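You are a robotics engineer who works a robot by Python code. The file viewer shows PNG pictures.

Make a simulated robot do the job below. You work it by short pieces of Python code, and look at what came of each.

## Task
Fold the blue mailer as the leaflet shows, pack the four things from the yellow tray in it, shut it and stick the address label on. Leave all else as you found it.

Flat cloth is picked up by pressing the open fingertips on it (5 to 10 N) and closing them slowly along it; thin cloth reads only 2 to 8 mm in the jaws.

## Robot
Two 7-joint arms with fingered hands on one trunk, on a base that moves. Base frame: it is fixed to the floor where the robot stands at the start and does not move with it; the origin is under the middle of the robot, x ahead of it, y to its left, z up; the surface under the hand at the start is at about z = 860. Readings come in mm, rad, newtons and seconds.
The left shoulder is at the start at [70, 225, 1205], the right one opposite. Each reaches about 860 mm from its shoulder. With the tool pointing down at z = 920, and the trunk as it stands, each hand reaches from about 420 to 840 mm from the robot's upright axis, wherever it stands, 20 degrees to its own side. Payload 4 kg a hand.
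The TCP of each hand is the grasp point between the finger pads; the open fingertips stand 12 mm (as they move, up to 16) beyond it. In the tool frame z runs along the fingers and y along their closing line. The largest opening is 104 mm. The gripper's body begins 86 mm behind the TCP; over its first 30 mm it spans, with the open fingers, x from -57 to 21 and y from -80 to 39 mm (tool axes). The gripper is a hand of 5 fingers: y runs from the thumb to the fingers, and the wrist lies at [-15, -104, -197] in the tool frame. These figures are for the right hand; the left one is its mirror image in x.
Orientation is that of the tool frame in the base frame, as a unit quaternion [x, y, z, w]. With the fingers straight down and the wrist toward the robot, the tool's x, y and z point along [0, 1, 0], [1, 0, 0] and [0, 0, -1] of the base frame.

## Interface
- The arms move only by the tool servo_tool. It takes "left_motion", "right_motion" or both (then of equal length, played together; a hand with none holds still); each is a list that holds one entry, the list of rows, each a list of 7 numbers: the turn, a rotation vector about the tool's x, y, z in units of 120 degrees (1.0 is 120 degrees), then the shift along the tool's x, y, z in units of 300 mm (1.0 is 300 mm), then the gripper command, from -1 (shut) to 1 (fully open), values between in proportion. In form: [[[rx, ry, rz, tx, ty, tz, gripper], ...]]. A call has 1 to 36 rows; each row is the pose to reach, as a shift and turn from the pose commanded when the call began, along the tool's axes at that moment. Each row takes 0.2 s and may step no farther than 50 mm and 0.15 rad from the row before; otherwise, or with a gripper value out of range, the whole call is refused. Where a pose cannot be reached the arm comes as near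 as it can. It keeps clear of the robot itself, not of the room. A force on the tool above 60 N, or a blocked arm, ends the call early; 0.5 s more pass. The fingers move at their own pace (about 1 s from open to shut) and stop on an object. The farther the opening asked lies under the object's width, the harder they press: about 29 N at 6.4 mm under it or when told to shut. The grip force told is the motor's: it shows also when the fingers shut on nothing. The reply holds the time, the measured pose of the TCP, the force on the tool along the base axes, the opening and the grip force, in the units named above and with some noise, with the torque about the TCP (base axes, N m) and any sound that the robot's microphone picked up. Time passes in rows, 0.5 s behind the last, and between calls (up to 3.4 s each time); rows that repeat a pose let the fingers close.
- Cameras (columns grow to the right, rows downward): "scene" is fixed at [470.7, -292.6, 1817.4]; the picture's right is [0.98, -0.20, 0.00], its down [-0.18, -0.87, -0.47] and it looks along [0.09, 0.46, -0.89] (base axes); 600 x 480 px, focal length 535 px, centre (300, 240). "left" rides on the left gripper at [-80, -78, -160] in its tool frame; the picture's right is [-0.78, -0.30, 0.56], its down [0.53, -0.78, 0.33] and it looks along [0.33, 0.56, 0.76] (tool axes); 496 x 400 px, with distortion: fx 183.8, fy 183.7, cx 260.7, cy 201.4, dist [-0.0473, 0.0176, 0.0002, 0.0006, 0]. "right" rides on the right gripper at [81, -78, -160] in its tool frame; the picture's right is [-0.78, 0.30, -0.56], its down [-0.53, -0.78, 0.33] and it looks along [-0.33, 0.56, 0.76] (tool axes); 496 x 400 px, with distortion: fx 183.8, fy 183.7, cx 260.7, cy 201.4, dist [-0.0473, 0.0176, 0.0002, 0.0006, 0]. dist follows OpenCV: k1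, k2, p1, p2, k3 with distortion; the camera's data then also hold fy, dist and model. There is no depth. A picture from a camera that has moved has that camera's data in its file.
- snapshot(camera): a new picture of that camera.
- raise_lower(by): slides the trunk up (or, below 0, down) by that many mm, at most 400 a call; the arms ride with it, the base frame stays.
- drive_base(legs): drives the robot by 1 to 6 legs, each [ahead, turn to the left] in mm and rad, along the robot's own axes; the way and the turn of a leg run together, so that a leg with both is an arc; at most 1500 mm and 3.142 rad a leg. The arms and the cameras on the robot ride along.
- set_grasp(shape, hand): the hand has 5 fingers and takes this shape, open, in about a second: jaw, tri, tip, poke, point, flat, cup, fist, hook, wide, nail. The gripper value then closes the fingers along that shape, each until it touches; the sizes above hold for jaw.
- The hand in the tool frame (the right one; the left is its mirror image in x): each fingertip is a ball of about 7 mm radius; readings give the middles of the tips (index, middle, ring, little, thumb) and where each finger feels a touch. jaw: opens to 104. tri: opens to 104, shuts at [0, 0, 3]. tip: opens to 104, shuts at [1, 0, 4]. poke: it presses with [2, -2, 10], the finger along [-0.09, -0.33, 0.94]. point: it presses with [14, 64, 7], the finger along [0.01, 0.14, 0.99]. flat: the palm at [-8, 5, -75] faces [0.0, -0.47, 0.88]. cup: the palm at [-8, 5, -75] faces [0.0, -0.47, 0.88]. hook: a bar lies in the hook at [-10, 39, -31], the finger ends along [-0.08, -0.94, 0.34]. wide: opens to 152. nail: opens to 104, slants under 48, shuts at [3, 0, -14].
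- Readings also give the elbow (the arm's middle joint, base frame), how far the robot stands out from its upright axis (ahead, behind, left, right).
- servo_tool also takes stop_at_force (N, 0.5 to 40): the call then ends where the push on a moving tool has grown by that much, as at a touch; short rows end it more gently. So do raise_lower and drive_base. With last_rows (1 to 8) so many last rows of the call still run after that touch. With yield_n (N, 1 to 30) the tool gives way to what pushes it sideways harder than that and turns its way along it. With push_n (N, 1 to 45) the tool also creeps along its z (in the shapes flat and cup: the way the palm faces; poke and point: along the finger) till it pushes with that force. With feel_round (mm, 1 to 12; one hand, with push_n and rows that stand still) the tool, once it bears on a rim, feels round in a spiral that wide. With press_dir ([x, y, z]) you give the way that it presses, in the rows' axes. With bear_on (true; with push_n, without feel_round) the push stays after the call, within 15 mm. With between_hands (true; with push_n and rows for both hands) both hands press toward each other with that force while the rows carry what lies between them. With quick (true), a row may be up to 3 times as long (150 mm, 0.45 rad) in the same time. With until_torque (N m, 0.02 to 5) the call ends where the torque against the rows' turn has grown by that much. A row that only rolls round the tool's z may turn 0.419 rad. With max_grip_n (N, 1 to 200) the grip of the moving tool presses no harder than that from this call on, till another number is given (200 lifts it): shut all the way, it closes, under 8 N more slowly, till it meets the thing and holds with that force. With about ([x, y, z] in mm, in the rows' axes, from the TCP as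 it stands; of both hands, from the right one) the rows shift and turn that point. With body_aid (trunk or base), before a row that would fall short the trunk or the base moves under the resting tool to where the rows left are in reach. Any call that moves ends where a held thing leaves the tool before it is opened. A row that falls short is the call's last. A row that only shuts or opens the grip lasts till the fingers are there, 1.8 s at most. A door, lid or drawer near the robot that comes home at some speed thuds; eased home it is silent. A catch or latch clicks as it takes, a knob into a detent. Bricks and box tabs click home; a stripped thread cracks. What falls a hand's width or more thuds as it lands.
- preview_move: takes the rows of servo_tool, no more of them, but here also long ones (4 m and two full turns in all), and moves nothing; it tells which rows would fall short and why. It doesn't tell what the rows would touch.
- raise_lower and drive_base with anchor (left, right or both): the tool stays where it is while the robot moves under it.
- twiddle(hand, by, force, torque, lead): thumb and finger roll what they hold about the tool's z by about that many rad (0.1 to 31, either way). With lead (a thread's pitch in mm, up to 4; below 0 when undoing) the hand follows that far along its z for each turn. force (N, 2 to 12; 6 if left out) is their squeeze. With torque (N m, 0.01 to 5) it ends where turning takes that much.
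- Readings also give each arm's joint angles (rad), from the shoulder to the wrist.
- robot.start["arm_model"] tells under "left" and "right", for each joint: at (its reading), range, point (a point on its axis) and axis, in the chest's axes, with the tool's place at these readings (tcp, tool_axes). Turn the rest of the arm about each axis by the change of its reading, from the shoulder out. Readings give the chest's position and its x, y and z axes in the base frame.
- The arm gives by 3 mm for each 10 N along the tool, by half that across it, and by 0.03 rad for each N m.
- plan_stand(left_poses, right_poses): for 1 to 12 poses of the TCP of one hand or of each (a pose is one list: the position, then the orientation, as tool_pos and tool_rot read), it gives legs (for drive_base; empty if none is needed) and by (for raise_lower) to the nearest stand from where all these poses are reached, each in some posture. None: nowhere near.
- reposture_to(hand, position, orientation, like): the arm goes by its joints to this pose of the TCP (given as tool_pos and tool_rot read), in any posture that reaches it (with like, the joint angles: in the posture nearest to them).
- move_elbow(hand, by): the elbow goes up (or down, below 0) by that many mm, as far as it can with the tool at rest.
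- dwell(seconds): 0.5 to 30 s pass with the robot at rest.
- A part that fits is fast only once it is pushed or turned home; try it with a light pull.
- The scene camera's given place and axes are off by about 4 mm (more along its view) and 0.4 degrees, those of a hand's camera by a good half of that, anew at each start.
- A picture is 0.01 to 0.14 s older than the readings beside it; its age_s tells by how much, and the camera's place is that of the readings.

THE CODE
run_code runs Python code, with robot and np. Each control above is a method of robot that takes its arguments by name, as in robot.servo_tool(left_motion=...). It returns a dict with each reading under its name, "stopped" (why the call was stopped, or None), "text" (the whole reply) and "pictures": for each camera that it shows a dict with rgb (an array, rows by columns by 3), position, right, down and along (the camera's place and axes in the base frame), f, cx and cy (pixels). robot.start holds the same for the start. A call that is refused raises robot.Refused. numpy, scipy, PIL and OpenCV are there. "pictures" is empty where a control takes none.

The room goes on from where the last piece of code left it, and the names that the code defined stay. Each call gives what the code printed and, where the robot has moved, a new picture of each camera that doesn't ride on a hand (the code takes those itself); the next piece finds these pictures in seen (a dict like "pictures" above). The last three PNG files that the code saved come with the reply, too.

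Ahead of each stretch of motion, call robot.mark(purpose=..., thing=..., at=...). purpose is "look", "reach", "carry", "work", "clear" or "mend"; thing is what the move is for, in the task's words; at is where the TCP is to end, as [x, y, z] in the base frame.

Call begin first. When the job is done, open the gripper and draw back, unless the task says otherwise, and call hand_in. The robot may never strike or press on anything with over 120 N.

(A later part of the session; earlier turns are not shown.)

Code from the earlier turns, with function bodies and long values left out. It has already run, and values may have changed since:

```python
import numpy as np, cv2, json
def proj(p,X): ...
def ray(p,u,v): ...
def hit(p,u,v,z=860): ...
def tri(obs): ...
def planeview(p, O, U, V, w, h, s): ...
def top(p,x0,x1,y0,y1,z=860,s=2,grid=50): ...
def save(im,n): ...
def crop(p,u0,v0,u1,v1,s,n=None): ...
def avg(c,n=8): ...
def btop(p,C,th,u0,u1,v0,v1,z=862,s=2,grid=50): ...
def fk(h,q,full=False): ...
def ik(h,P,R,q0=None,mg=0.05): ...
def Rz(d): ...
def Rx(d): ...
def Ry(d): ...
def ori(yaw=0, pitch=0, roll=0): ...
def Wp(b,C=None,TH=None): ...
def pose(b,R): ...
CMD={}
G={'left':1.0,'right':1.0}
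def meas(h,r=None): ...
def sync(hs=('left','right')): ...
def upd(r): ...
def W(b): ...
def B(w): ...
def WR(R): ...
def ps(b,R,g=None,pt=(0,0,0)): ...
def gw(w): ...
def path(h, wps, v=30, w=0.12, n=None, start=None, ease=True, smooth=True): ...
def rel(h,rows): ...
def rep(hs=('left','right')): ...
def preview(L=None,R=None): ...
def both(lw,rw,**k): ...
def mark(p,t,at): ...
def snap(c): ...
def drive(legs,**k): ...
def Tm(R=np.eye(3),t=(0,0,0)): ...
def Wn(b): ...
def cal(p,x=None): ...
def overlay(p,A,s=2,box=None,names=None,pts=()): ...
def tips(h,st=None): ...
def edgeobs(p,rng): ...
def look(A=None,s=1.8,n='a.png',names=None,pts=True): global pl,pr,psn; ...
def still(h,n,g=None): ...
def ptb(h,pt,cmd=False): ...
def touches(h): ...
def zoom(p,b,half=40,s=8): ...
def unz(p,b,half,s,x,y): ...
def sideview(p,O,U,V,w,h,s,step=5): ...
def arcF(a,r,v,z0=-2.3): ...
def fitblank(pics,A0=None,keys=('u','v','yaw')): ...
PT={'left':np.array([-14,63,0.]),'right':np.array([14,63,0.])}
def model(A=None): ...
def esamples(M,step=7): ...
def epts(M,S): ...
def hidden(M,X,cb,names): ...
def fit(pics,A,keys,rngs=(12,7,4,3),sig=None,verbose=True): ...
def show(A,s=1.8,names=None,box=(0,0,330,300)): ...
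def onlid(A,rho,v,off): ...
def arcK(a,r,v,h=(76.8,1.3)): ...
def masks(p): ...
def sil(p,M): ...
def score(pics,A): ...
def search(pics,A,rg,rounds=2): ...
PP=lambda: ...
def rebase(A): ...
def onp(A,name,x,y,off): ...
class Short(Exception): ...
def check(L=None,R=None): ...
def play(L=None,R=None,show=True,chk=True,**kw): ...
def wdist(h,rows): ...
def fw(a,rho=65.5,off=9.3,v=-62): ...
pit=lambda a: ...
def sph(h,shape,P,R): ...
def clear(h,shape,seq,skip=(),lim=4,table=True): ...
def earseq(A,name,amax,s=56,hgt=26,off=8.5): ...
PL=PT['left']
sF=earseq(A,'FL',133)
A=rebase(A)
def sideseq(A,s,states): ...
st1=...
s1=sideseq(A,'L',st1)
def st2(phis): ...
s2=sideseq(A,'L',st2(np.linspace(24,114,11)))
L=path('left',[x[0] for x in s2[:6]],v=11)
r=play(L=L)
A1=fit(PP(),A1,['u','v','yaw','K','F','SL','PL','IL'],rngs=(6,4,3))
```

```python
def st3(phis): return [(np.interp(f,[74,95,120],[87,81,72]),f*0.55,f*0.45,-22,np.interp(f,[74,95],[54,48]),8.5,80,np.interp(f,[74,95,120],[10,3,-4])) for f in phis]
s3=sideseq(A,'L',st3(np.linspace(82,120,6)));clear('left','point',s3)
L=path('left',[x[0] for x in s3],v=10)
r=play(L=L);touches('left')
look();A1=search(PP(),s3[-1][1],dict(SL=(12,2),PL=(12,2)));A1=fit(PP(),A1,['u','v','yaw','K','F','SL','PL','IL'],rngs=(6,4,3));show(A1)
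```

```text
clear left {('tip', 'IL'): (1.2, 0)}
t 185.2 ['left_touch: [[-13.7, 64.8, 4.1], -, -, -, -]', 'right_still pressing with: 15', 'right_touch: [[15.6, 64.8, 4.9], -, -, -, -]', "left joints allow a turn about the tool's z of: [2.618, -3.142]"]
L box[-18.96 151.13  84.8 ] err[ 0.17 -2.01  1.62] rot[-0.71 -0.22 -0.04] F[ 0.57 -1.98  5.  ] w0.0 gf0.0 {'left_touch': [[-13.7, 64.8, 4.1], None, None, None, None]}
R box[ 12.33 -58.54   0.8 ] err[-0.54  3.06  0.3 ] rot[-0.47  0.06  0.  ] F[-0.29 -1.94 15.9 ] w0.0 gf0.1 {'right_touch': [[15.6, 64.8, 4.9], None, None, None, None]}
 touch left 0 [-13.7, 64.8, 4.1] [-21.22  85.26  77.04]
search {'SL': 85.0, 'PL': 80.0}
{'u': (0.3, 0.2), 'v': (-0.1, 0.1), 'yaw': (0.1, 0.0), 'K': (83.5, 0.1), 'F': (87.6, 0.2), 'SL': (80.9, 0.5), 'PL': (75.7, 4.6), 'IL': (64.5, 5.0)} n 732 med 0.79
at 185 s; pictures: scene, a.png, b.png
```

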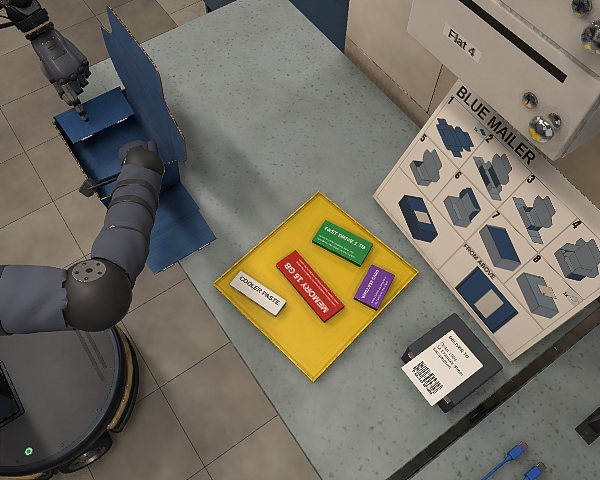

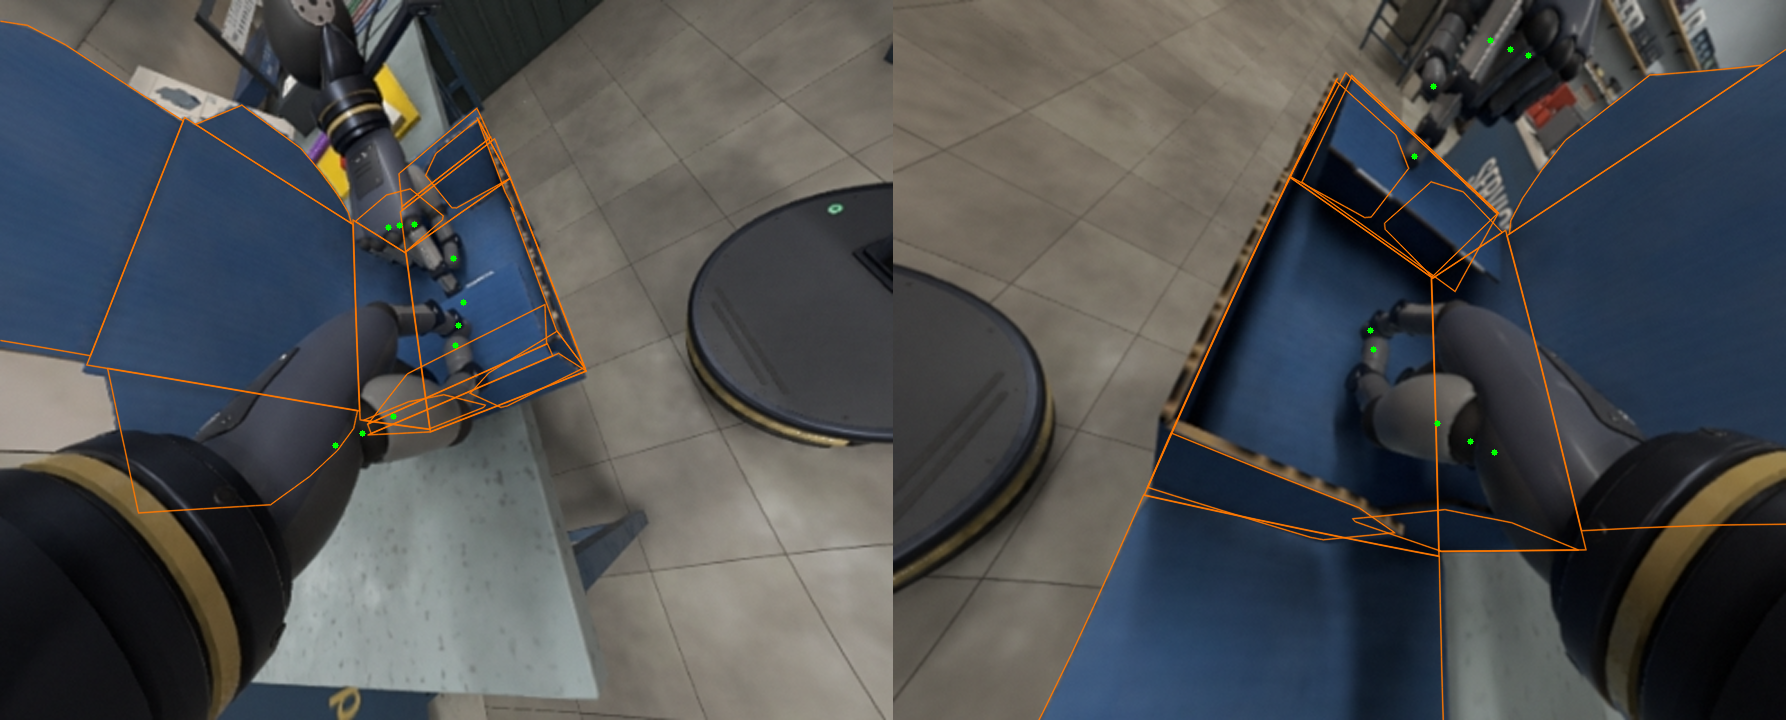

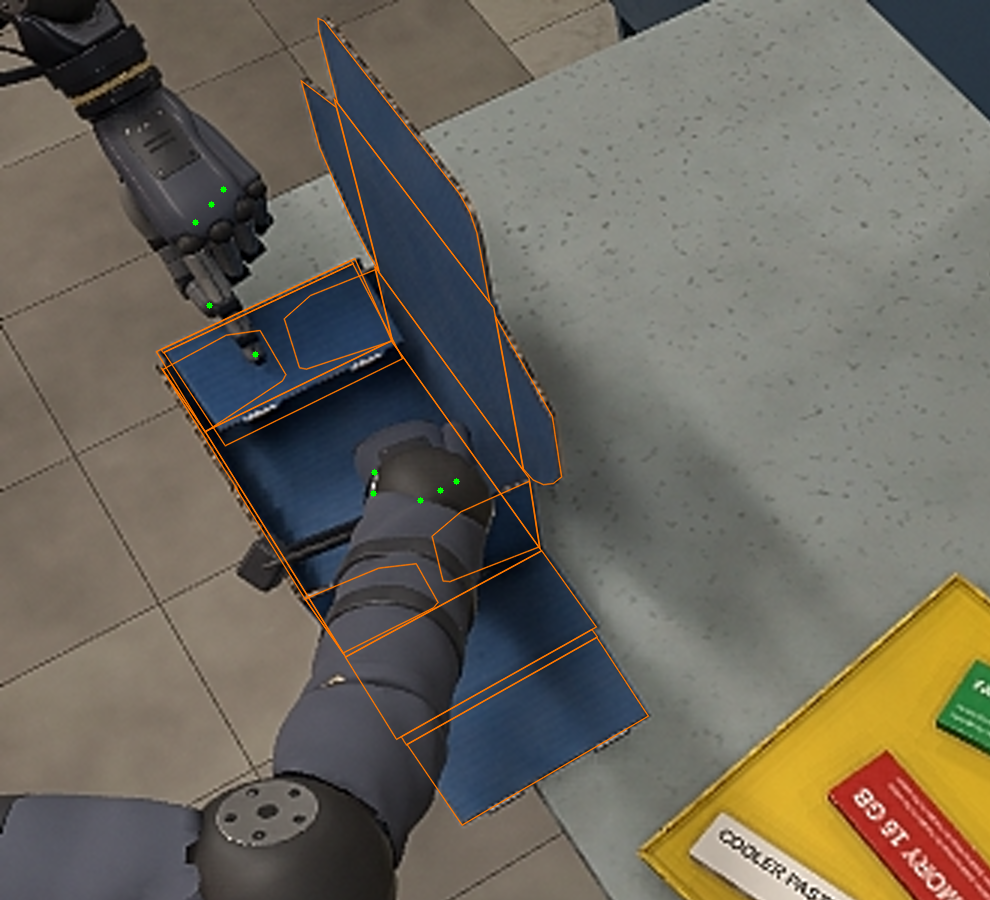

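```python
JT={'left':np.array([0.4,-59.3,1.7]),'right':np.array([0.1,-59.0,1.7])}
mark('reach','blue mailer: left inner wall',W([-12,152,105]))
L=path('left',[ps([-22,92,115],ori(-82,5),1.0,PL),ps([-24,108,152],ori(-88,30),1.0,PL),ps([-12,192,60],ori(-90,50),1.0,JT['left'])],v=22)
r=play(L=L,show=False)
r=upd(robot.set_grasp(shape='jaw',hand='left'));G['left']=1.0;sync(['left']);print(B(tips('left')))
look();A1=search(PP(),dict(A,SL=62,PL=45,IL=30),dict(SL=(12,2),PL=(16,2)));A1=fit(PP(),A1,['u','v','yaw','K','F','SL','PL','IL'],rngs=(6,4,3));show(A1);print(model(A1)['IL'][1])
```

```text
[[-18.71 116.61 147.21]
 [ -2.24 122.23 140.11]
 [ 12.98 121.14 146.18]
 [ 31.19 137.68 148.47]
 [-15.24 188.86  61.87]]
search {'SL': 56.0, 'PL': 40.0}
{'u': (0.6, 0.2), 'v': (-0.0, 0.1), 'yaw': (0.1, 0.0), 'K': (83.5, 0.1), 'F': (87.4, 0.2), 'SL': (61.7, 0.3), 'PL': (82.1, 16.6), 'IL': (-23.5, 18.4)} n 814 med 0.53
[[-72.54 149.83  74.34]
 [ 73.46 150.01  74.34]
 [ 71.01 112.71 138.25]
 [-69.99 112.53 138.25]]
at 190 s; pictures: scene, a.png, b.png
```

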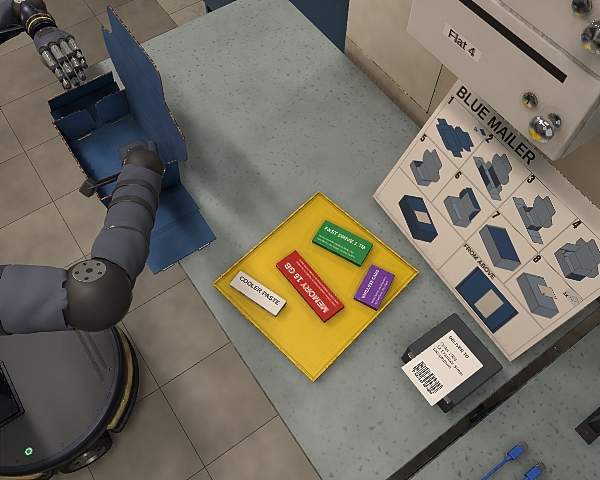

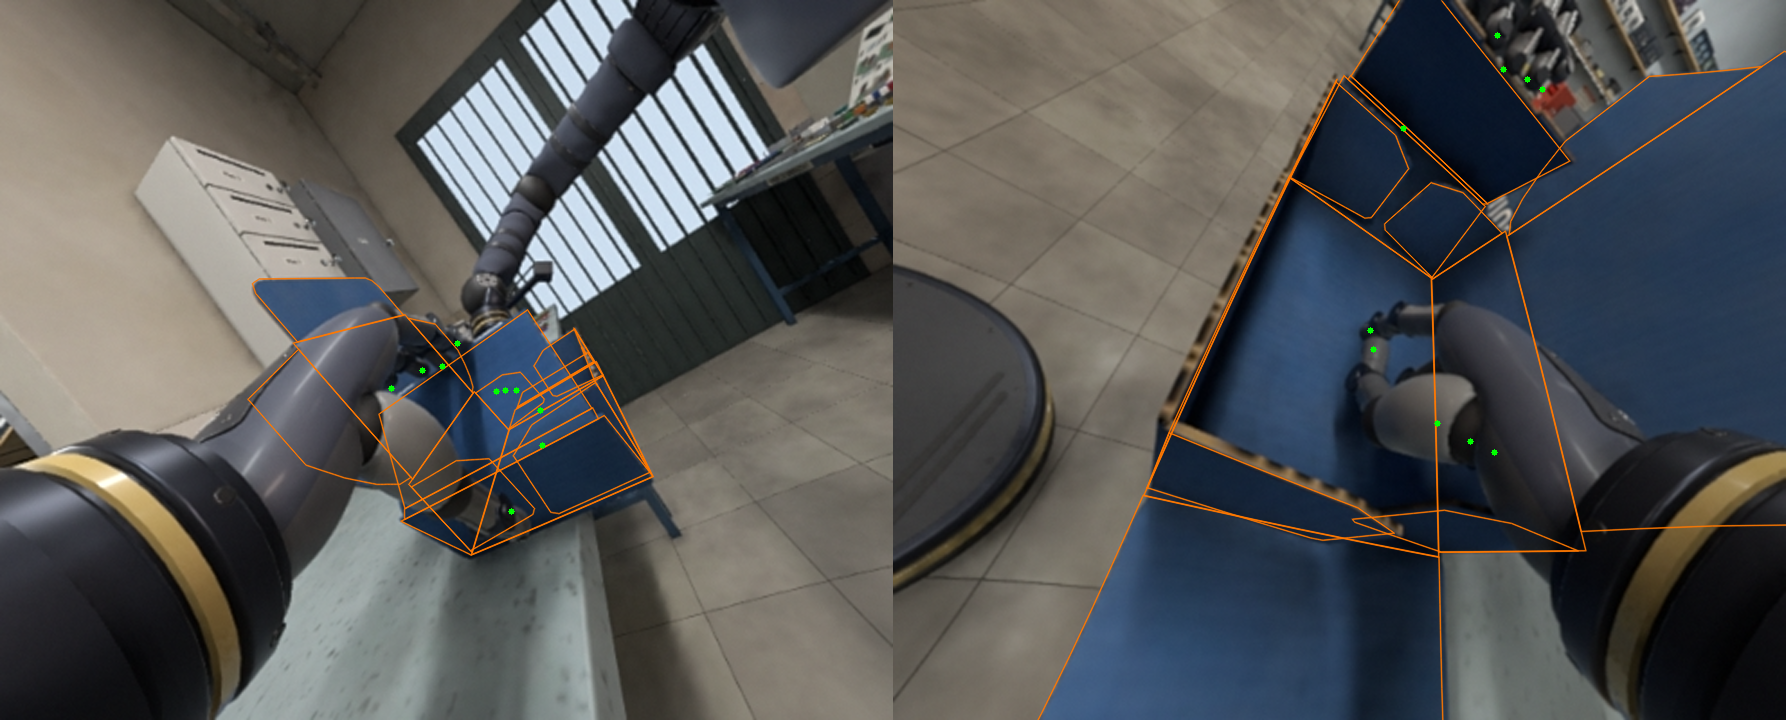

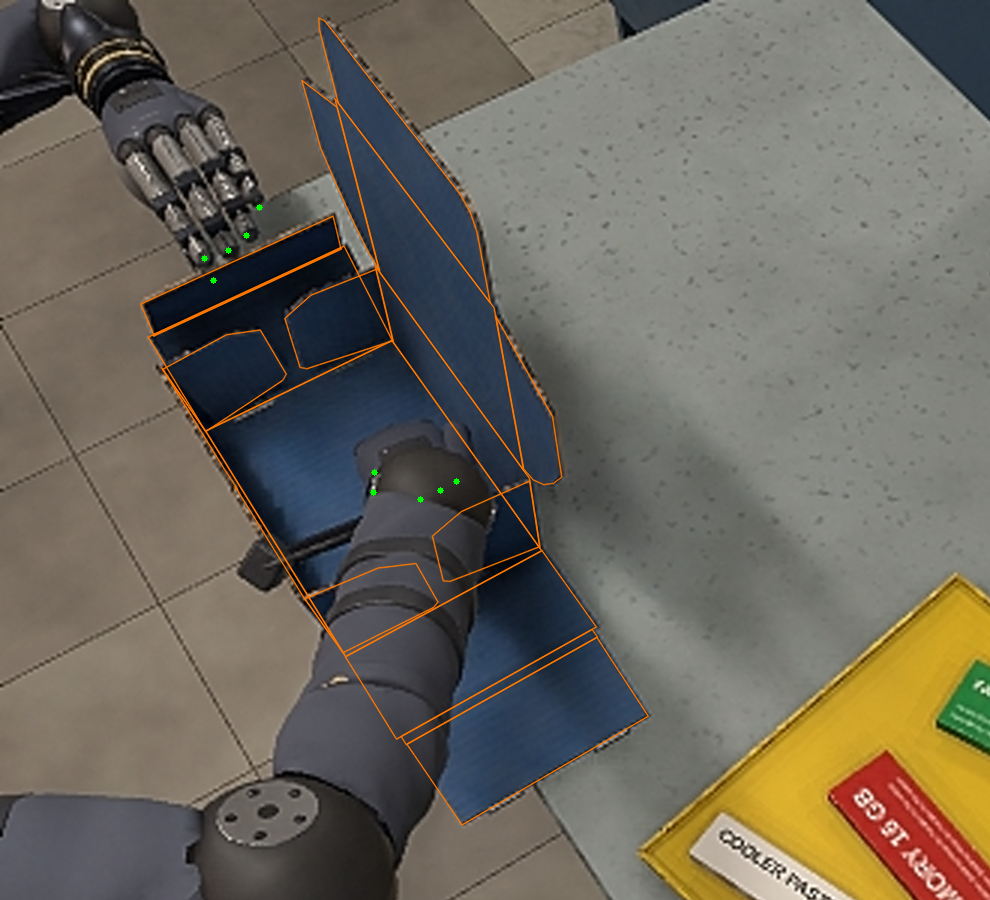

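```python
A=rebase(dict(A,u=0.5,K=83.5,F=87.4))
def jawpose(s,fin,thb,u0=-12,squeeze=0):
    sg=1 if s=='L' else -1;fin=np.array(fin,float);thb=np.array(thb,float)   # (|v|,z)
    d=fin-thb;dist=np.linalg.norm(d);pit=np.degrees(np.arctan2(d[1],-d[0]));w=np.clip(dist-15,0,104)
    mid=(fin+thb)/2;zt=3+4*np.sin(np.pi*w/104)
    return ps([u0,sg*mid[0],mid[1]],ori(-sg*90,pit),gw(max(0,w-squeeze)),(0,-0.3,zt)),pit,w
def rollseq(A,s,tab):
    out=[];sg=1 if s=='L' else -1
    for S,f,y,tv,tz in tab:
        AA={**A,'S'+s:S,'P'+s:min(90,f*0.6),'I'+s:f-min(90,f*0.6)};p=onp(AA,'I'+s,0,y,8.5)
        pp,pit,w=jawpose(s,(abs(p[1]),p[2]),(tv,tz));out.append((pp,AA));print(S,f,p.round(),round(pit),round(w))
    return out
tab=[(66,58,62,184,55),(76,60,58,165,55),(85,68,55,142,52),(89,85,55,130.5,52),(90,100,55,129,51),(90,118,54,129,49),(90,135,52,129,45),(90,150,50,129,41),(90,165,48,129,37),(90,180,46,129,35)]
s4=rollseq(A,'L',tab)
mark('work','blue mailer: left inner wall',s4[-1][0][0])
L=path('left',[x[0] for x in s4[:7]],v=10,w=0.09)
r=play(L=L,max_grip_n=20);touches('left');print(B(tips('left')))
look();A1=search(PP(),s4[6][1],dict(SL=(6,2),IL=(16,2)));A1=fit(PP(),A1,['u','v','yaw','K','F','SL','IL'],rngs=(5,4,3));show(A1)
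```

```text
66 58 [  0. 122. 136.] 52 87
76 60 [  0.  99. 130.] 49 85
85 68 [  0.  76. 118.] 45 78
89 85 [ 0. 61. 98.] 34 69
90 100 [ 0. 57. 82.] 23 63
90 118 [ 0. 60. 64.] 12 55
90 135 [ 0. 69. 50.] 4 45
90 150 [ 0. 79. 40.] -1 35
90 165 [ 0. 91. 35.] -3 23
90 180 [  0. 103.  33.] -4 11
t 193.5 ['left_touch: [[-6.0, 22.1, 8.3], [15.0, 26.2, 11.1], -, -, [0.0, -21.9, 2.9]]', 'right_still pressing with: 15', 'right_touch: [[16.0, 64.6, 5.2], -, -, -, -]', "left joints allow a turn about the tool's z of: [2.443, -2.094]"]
L box[-10.76 100.89  57.5 ] err[1.24 1.75 3.25] rot[ 0.41  0.24 -0.11] F[-0.06  4.7   5.4 ] w41.6 gf3.2 {'left_touch': [[-6.0, 22.1, 8.3], [15.0, 26.2, 11.1], None, None, [0.0, -21.9, 2.9]]}
R box[ 11.74 -57.73   1.  ] err[-0.64  3.86  0.5 ] rot[-0.45 -0.05 -0.  ] F[-0.06 -1.93 15.5 ] w96.1 gf0.1 {'right_touch': [[16.0, 64.6, 5.2], None, None, None, None]}
 touch left 0 [-6.0, 22.1, 8.3] [-16.68  78.25  50.75]
 touch left 1 [15.0, 26.2, 11.1] [ 4.34 74.01 48.33]
 touch left 4 [0.0, -21.9, 2.9] [-10.79 122.54  53.07]
[[-16.1   74.55  56.52]
 [  0.11  72.28  56.55]
 [ 17.19  74.6   59.16]
 [ 31.64  73.99  71.5 ]
 [-10.9  129.07  51.91]]
search {'SL': 89.0, 'IL': 54.0}
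{'u': (0.8, 0.1), 'v': (-0.3, 0.1), 'yaw': (0.2, 0.0), 'K': (84.8, 0.1), 'F': (87.2, 0.1), 'SL': (87.9, 0.3), 'IL': (51.2, 0.5)} n 756 med 0.56
at 194 s; pictures: scene, a.png, b.png
```

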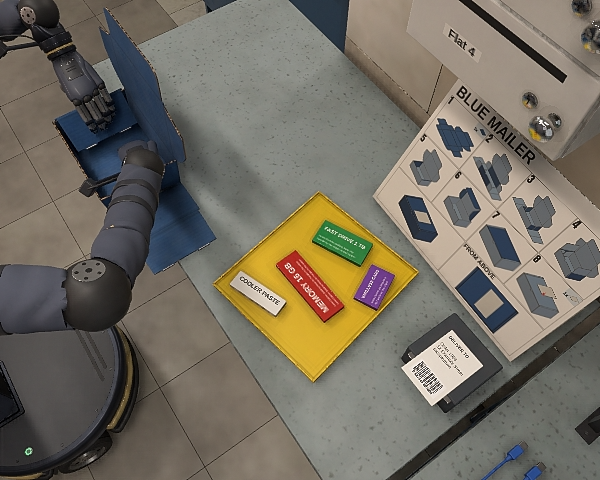

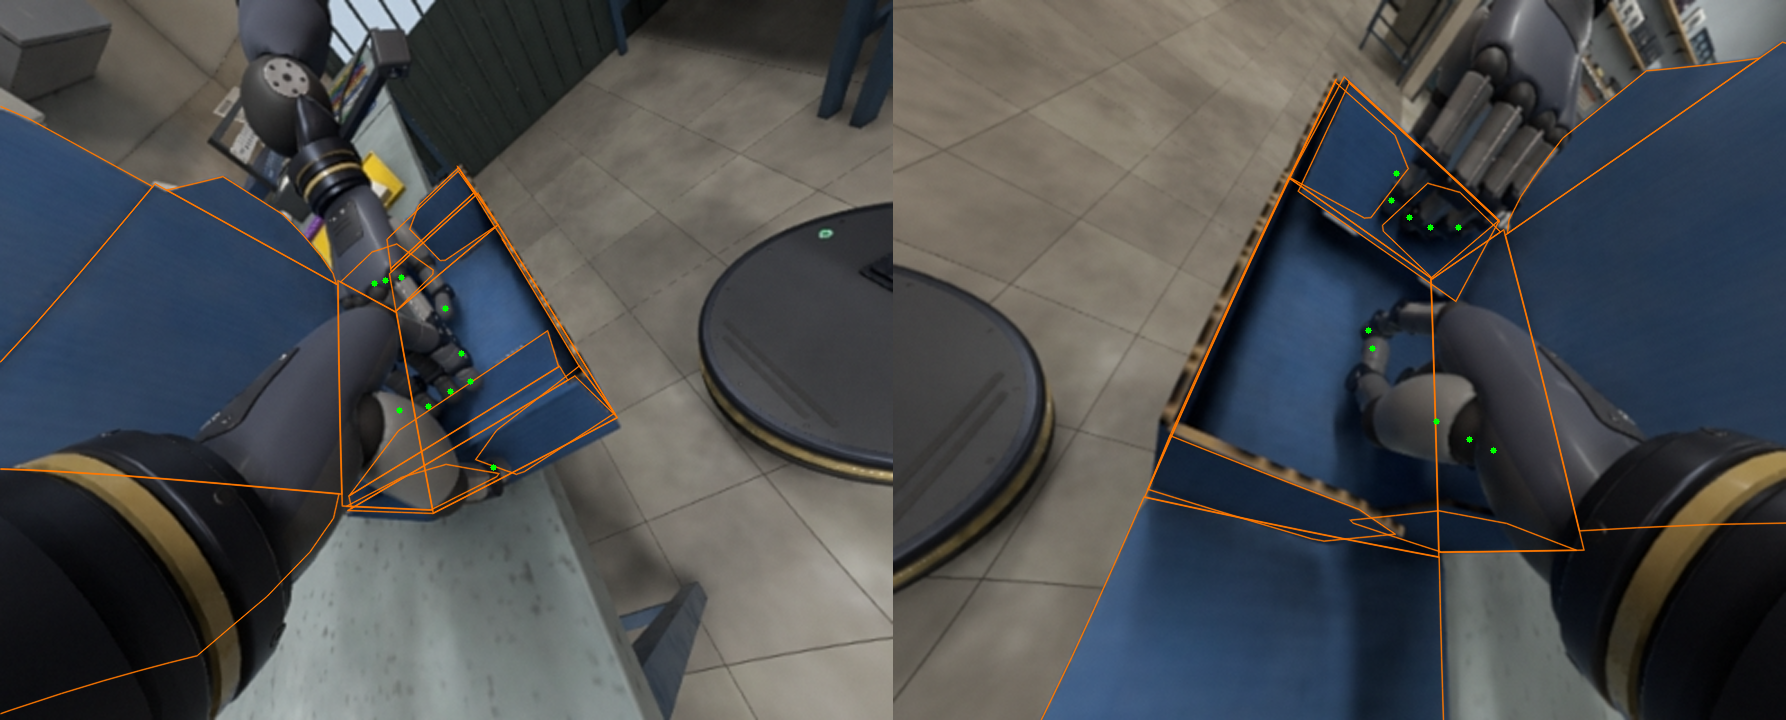

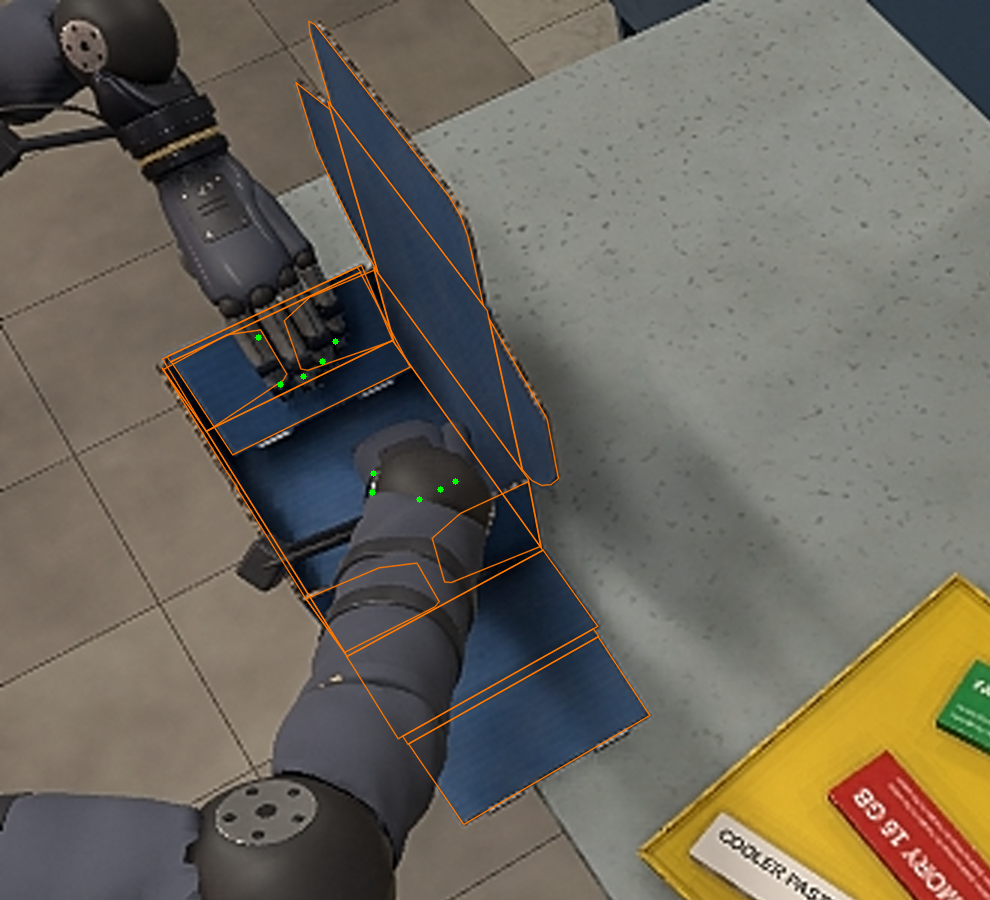

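```python
s4=rollseq(A,'L',[(90,150,52,128.5,39),(90,165,51,128.5,34),(90,180,50,128.5,31)])
L=path('left',[x[0] for x in s4],v=5,w=0.05,n=7)
L+=[(L[-1][0],L[-1][1],gw(6))]*2
r=play(L=L);touches('left');print(B(tips('left')))
look();A1=fit(PP(),dict(A,SL=90,PL=90,IL=90),['u','v','yaw','K','F','SL','IL'],rngs=(5,4,3));show(A1)
```

```text
90 150 [ 0. 78. 38.] -1 35
90 165 [ 0. 90. 32.] -3 23
90 180 [  0. 103.  29.] -4 11
t 196.1 ['left_mean force: [0.45, 1.79, 15.5]', 'left_touch: [[-5.6, 10.8, 3.9], [10.8, 11.3, 3.5], [27.7, 10.5, 1.8], -, [-0.3, -9.3, 0.4]]', 'right_mean force: [1.64, -0.77, 13.88]', 'right_still pressing with: 15', 'right_touch: [[15.9, 65.8, 4.0], -, -, -, -]', "left joints allow a turn about the tool's z of: [2.443, -2.094]"]
L box[-11.61 113.43  43.1 ] err[ 0.39 -1.73  8.75] rot[-0.26  0.39 -0.13] F[ 0.95  1.98 14.8 ] w23.5 gf20.1 {'left_touch': [[-5.6, 10.8, 3.9], [10.8, 11.3, 3.5], [27.7, 10.5, 1.8], None, [-0.3, -9.3, 0.4]]}
R box[ 12.66 -59.65   0.5 ] err[0.29 1.94 0.  ] rot[-0.46 -0.06  0.11] F[ 0.14 -2.99 15.4 ] w0.0 gf0.0 {'right_touch': [[15.9, 65.8, 4.0], None, None, None, None]}
 touch left 0 [-5.6, 10.8, 3.9] [-17.16 102.89  38.48]
 touch left 1 [10.8, 11.3, 3.5] [ -0.76 102.4   38.96]
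 touch left 2 [27.7, 10.5, 1.8] [ 16.12 103.12  40.83]
 touch left 4 [-0.3, -9.3, 0.4] [-11.93 122.74  43.29]
[[-17.06  98.29  39.99]
 [ -1.35  97.47  39.24]
 [ 15.53  97.54  41.87]
 [ 31.44  94.97  54.44]
 [-11.73 127.27  42.88]]
{'u': (0.9, 0.1), 'v': (-0.2, 0.1), 'yaw': (0.2, 0.0), 'K': (85.1, 0.1), 'F': (87.1, 0.2), 'SL': (84.9, 0.4), 'IL': (71.5, 1.2)} n 654 med 0.56
at 196 s; pictures: scene, a.png, b.png
```

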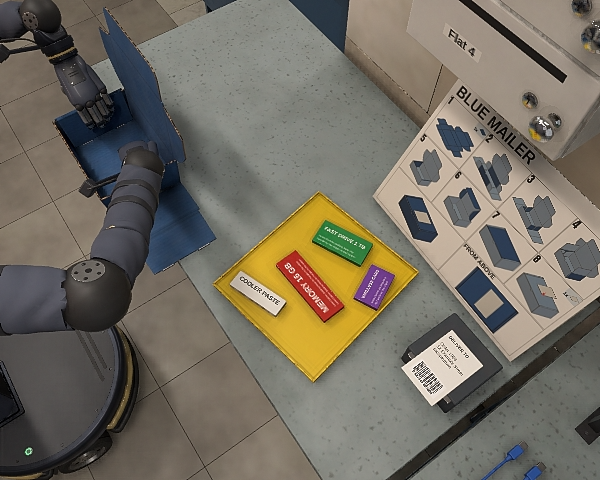

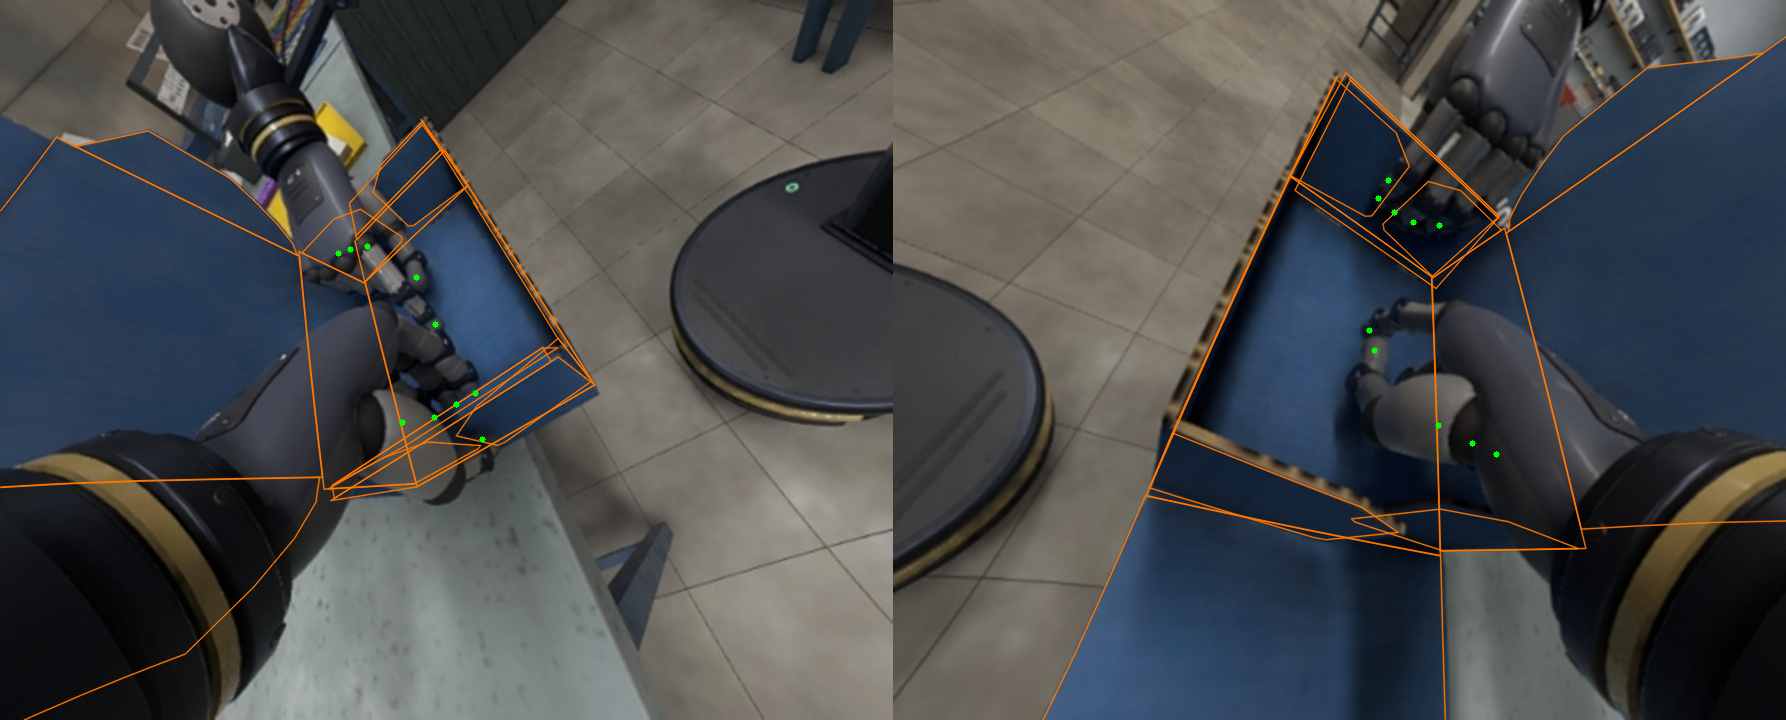

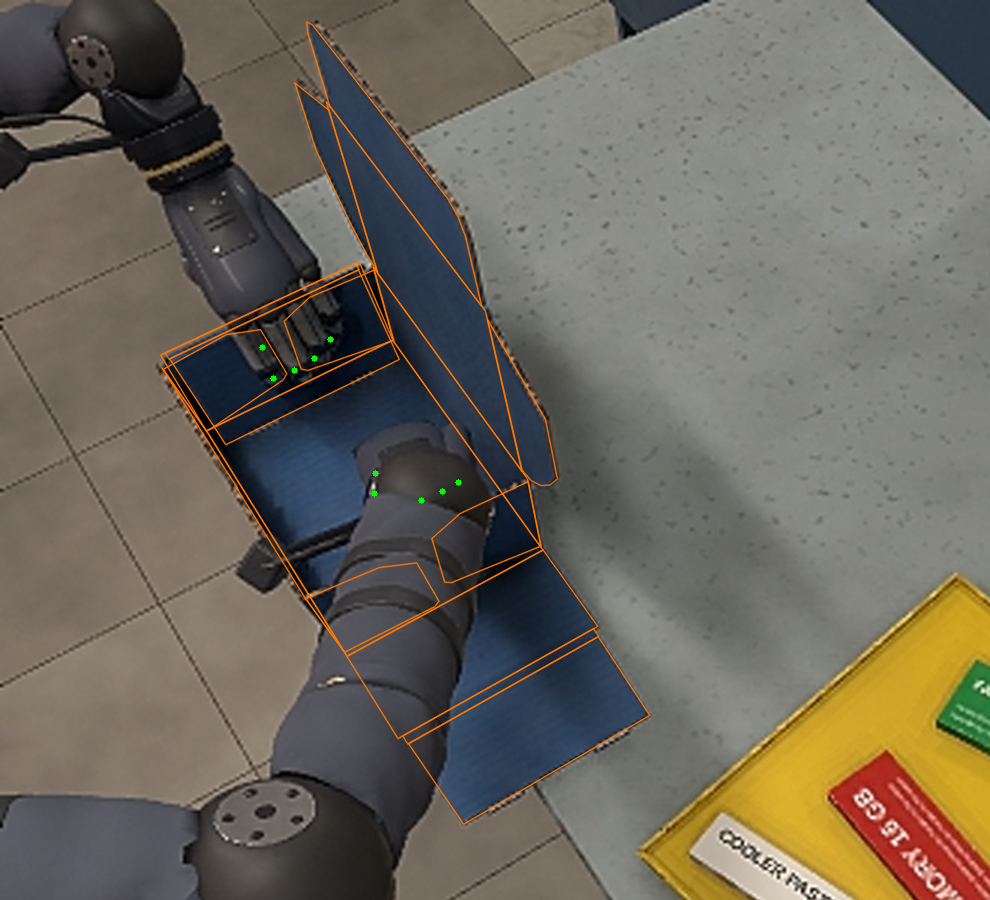

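```python
P,Rm=CMD['left'];g=gw(4)
L=[(P+[0,0,dz],Rm,g) for dz in [2,4,6,7,7,7]]
r=play(L=L,max_grip_n=29);touches('left');print(B(tips('left')))
look(pts=False);save(np.hstack([zoom(pr,[0,105,30],70,6),zoom(psn,[0,105,30],60,7)]),'b.png')
```

```text
t 197.8 ['left_mean force: [-1.35, 6.83, 5.52]', 'left_touch: [[-6.7, 4.9, 2.4], [11.3, 5.0, 2.3], [27.2, 4.7, -1.0], -, [0.7, -5.5, 0.3]]', 'right_mean force: [0.84, -1.25, 15.93]', 'right_still pressing with: 15', 'right_touch: [[16.1, 63.6, 5.8], -, -, -, -]', "left joints allow a turn about the tool's z of: [2.443, -2.094]"]
L box[-11.87 117.67  43.9 ] err[0.13 2.51 2.55] rot[ 0.23  0.26 -0.13] F[1.62 6.59 6.1 ] w13.5 gf28.5 {'left_touch': [[-6.7, 4.9, 2.4], [11.3, 5.0, 2.3], [27.2, 4.7, -1.0], None, [0.7, -5.5, 0.3]]}
R box[ 11.99 -58.93   1.3 ] err[-0.39  2.66  0.8 ] rot[-0.58  0.04  0.12] F[ 0.47 -1.18 13.7 ] w95.9 gf0.0 {'right_touch': [[16.1, 63.6, 5.8], None, None, None, None]}
 touch left 0 [-6.7, 4.9, 2.4] [-18.55 112.95  41.12]
 touch left 1 [11.3, 5.0, 2.3] [ -0.55 112.87  41.3 ]
 touch left 2 [27.2, 4.7, -1.0] [ 15.34 112.96  44.68]
 touch left 4 [0.7, -5.5, 0.3] [-11.18 123.18  44.  ]
[[-17.14 108.34  41.09]
 [ -1.14 108.13  41.75]
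 [ 15.15 107.85  44.71]
 [ 31.   104.91  55.3 ]
 [-11.48 127.37  42.9 ]]
at 198 s; pictures: scene, a.png, b.png
```

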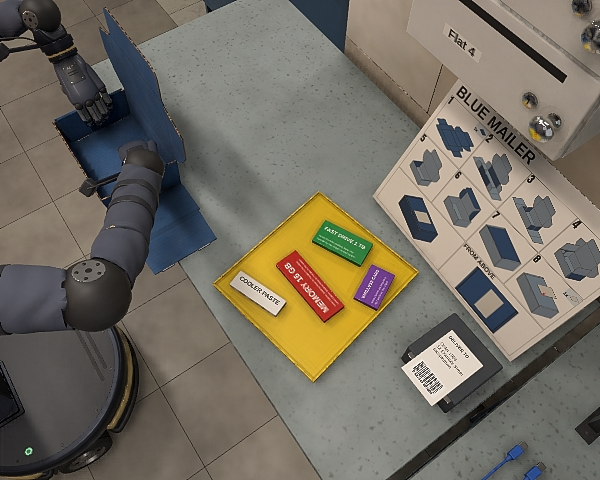

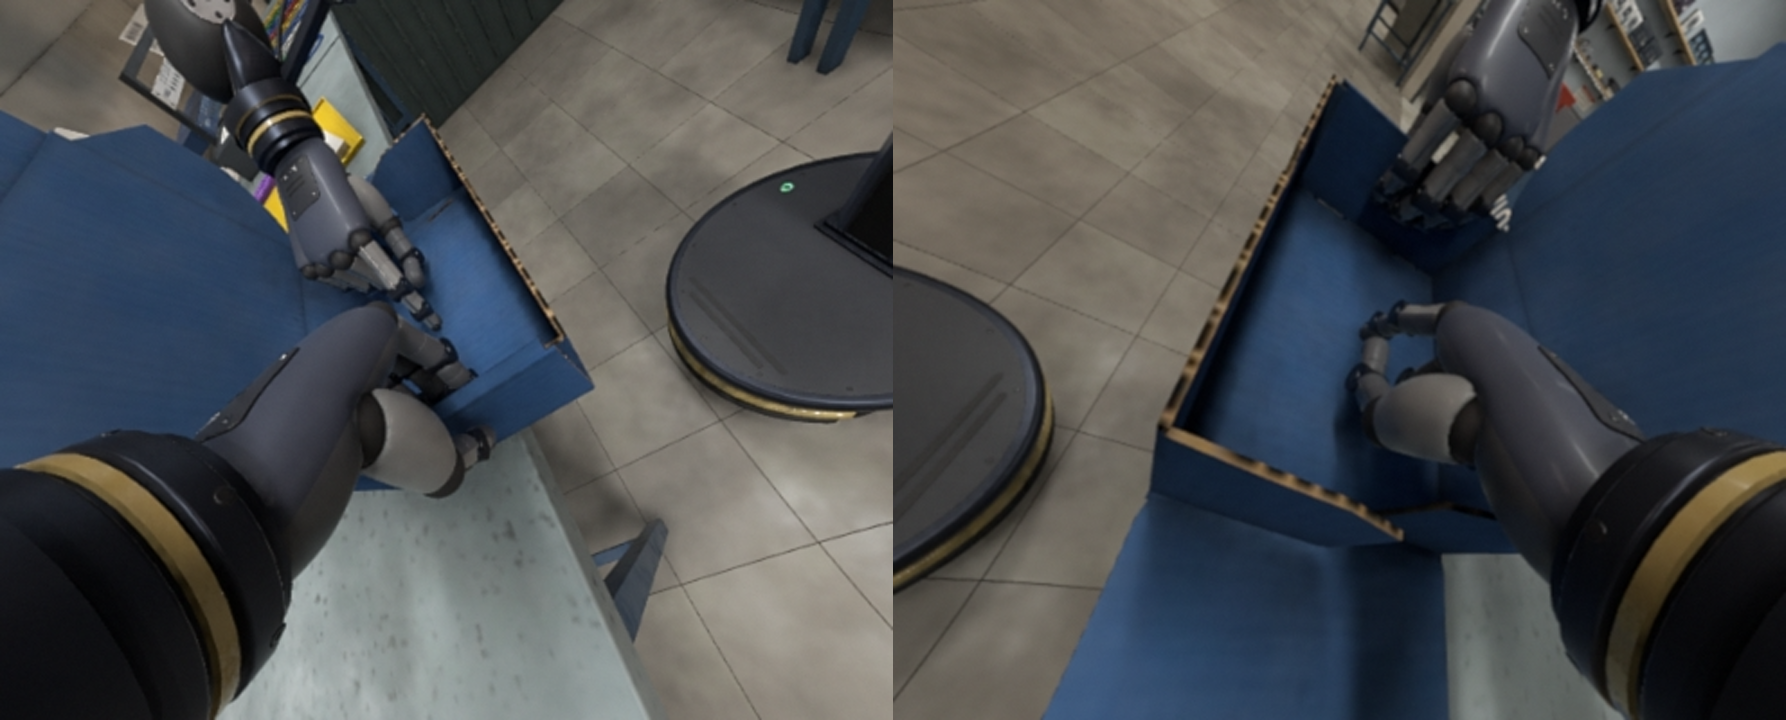

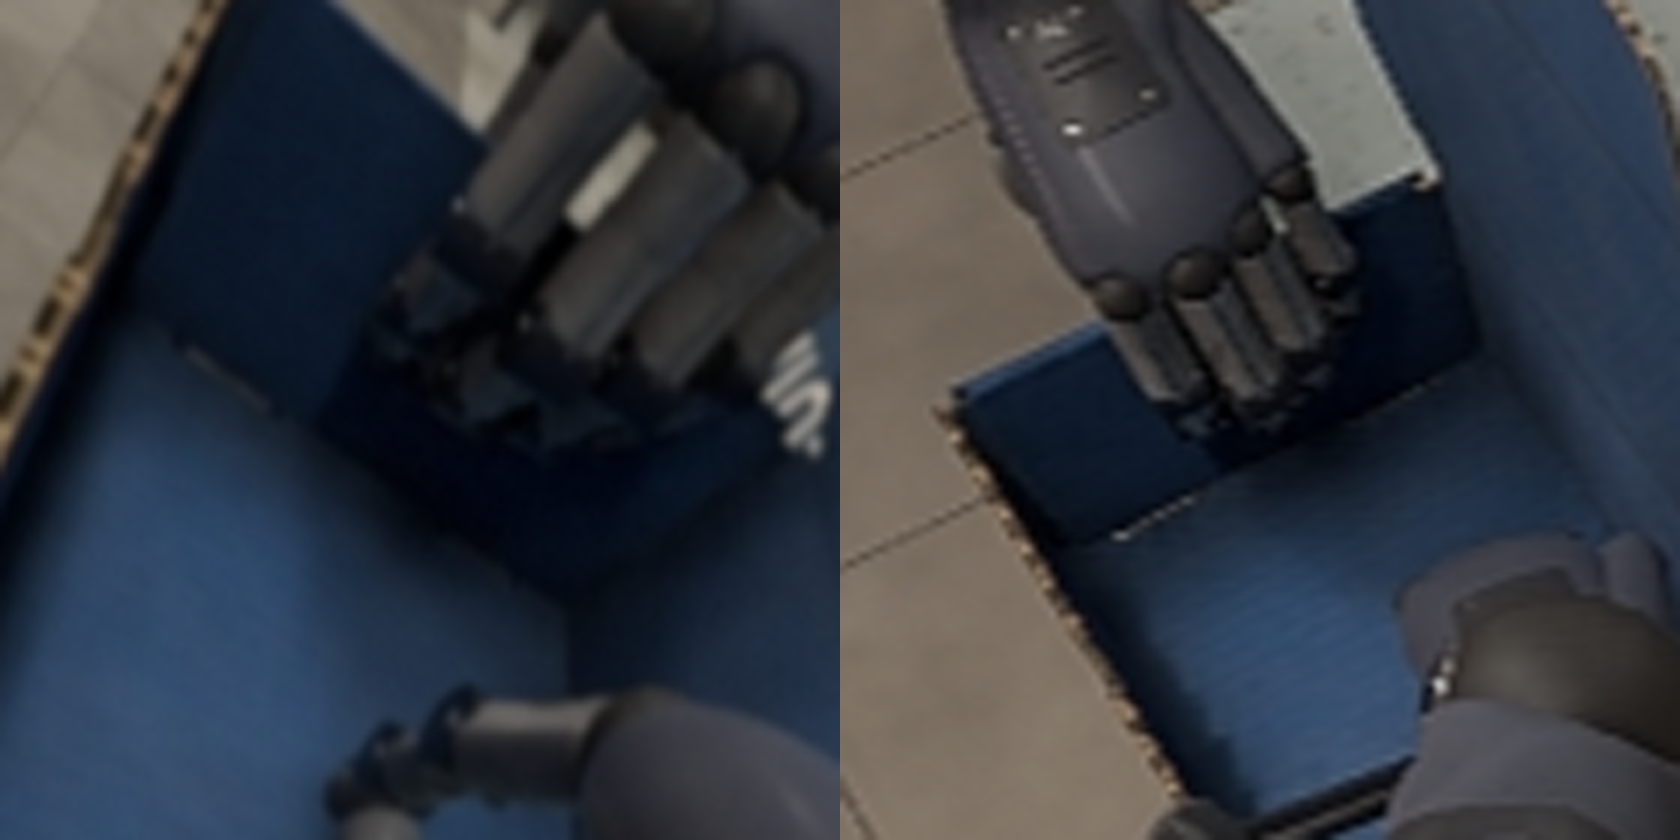

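```python
print(r['text'])
P,Rm=CMD['left']
L=[(P+[0,0,2],Rm,gw(w)) for w in [16,22,30,30]]
r=play(L=L);touches('left');print(B(tips('left')))
look(pts=False);save(np.hstack([zoom(pr,[0,105,30],70,6),zoom(psn,[0,105,30],60,7)]),'b.png')
```

```text
time_s: 197.8
left_tool_pos: [181.5, 574.9, 903.9]
left_tool_rot: [0.979, 0.201, -0.005, -0.036]
left_force: [-1.1, 6.7, 6.1]
left_mean force: [-1.35, 6.83, 5.52]
left_torque: [-0.01, 0.05, -0.08]
left_gripper_width: 13.5
left_grasp_force: 28.5
left_shape: jaw
left_fingertips: [[-5.3, 9.5, 2.1], [10.7, 9.7, 1.5], [27.0, 9.8, -1.4], [42.9, 12.0, -12.1], [0.4, -9.6, 1.7]]
left_touch: [[-6.7, 4.9, 2.4], [11.3, 5.0, 2.3], [27.2, 4.7, -1.0], -, [0.7, -5.5, 0.3]]
left_joint angles: [0.817, 0.696, -0.806, 1.695, 1.459, -1.44, -0.838]
left_elbow: [-132.7, 737.6, 1039.6]
right_tool_pos: [272.7, 421.8, 861.3]
right_tool_rot: [-0.115, 0.992, 0.054, -0.008]
right_force: [0.9, -0.9, 13.7]
right_mean force: [0.84, -1.25, 15.93]
right_still pressing with: 15
right_torque: [0.87, 0.44, -0.02]
right_gripper_width: 95.9
right_grasp_force: 0.0
right_shape: point
right_fingertips: [[14.0, 61.3, 0.3], [-10.0, -7.4, -56.6], [-25.3, -10.0, -63.0], [-37.1, -10.2, -66.9], [18.9, 29.8, -27.3]]
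right_touch: [[16.1, 63.6, 5.8], -, -, -, -]
right_joint angles: [1.438, 0.576, -1.89, 1.581, 1.953, -0.515, -0.705]
right_elbow: [265.9, 23.8, 1165.8]
left joints allow a turn about the tool's z of: [2.443, -2.094]
trunk travel left (down, up): [-703.0, 237.0]
robot x, y, heading: [-215.6, 235.5, 0.405]
stands out: [582.0, 270.0, 507.0, 464.0]
chest position: [-214.6, 239.3, 1208.8]
chest axes: [[0.9188, 0.3947, 0.0019], [-0.3947, 0.9188, -0.0005], [-0.002, -0.0003, 1.0]]
t 199.3 ['left_mean force: [0.11, -0.03, -0.03]', 'right_mean force: [0.22, -1.14, 14.26]', 'right_still pressing with: 15', 'right_touch: [[14.7, 65.1, 4.6], -, -, -, -]', "left joints allow a turn about the tool's z of: [2.443, -2.094]"]
L box[-11.87 113.33  42.7 ] err[ 0.13 -1.83 -0.65] rot[-0.06 -0.03 -0.  ] F[-0.73 -0.45 -0.9 ] w30.1 gf0.1 {}
R box[ 12.74 -60.23   1.2 ] err[0.37 1.37 0.7 ] rot[-0.35  0.07  0.  ] F[-0.43 -1.77 14.5 ] w0.0 gf0.1 {'right_touch': [[14.7, 65.1, 4.6], None, None, None, None]}
[[-17.97  91.84  37.34]
 [ -0.27  91.68  36.72]
 [ 14.93  91.97  41.34]
 [ 31.03  88.15  53.4 ]
 [-11.78 136.56  41.46]]
at 199 s; pictures: scene, a.png, b.png
```

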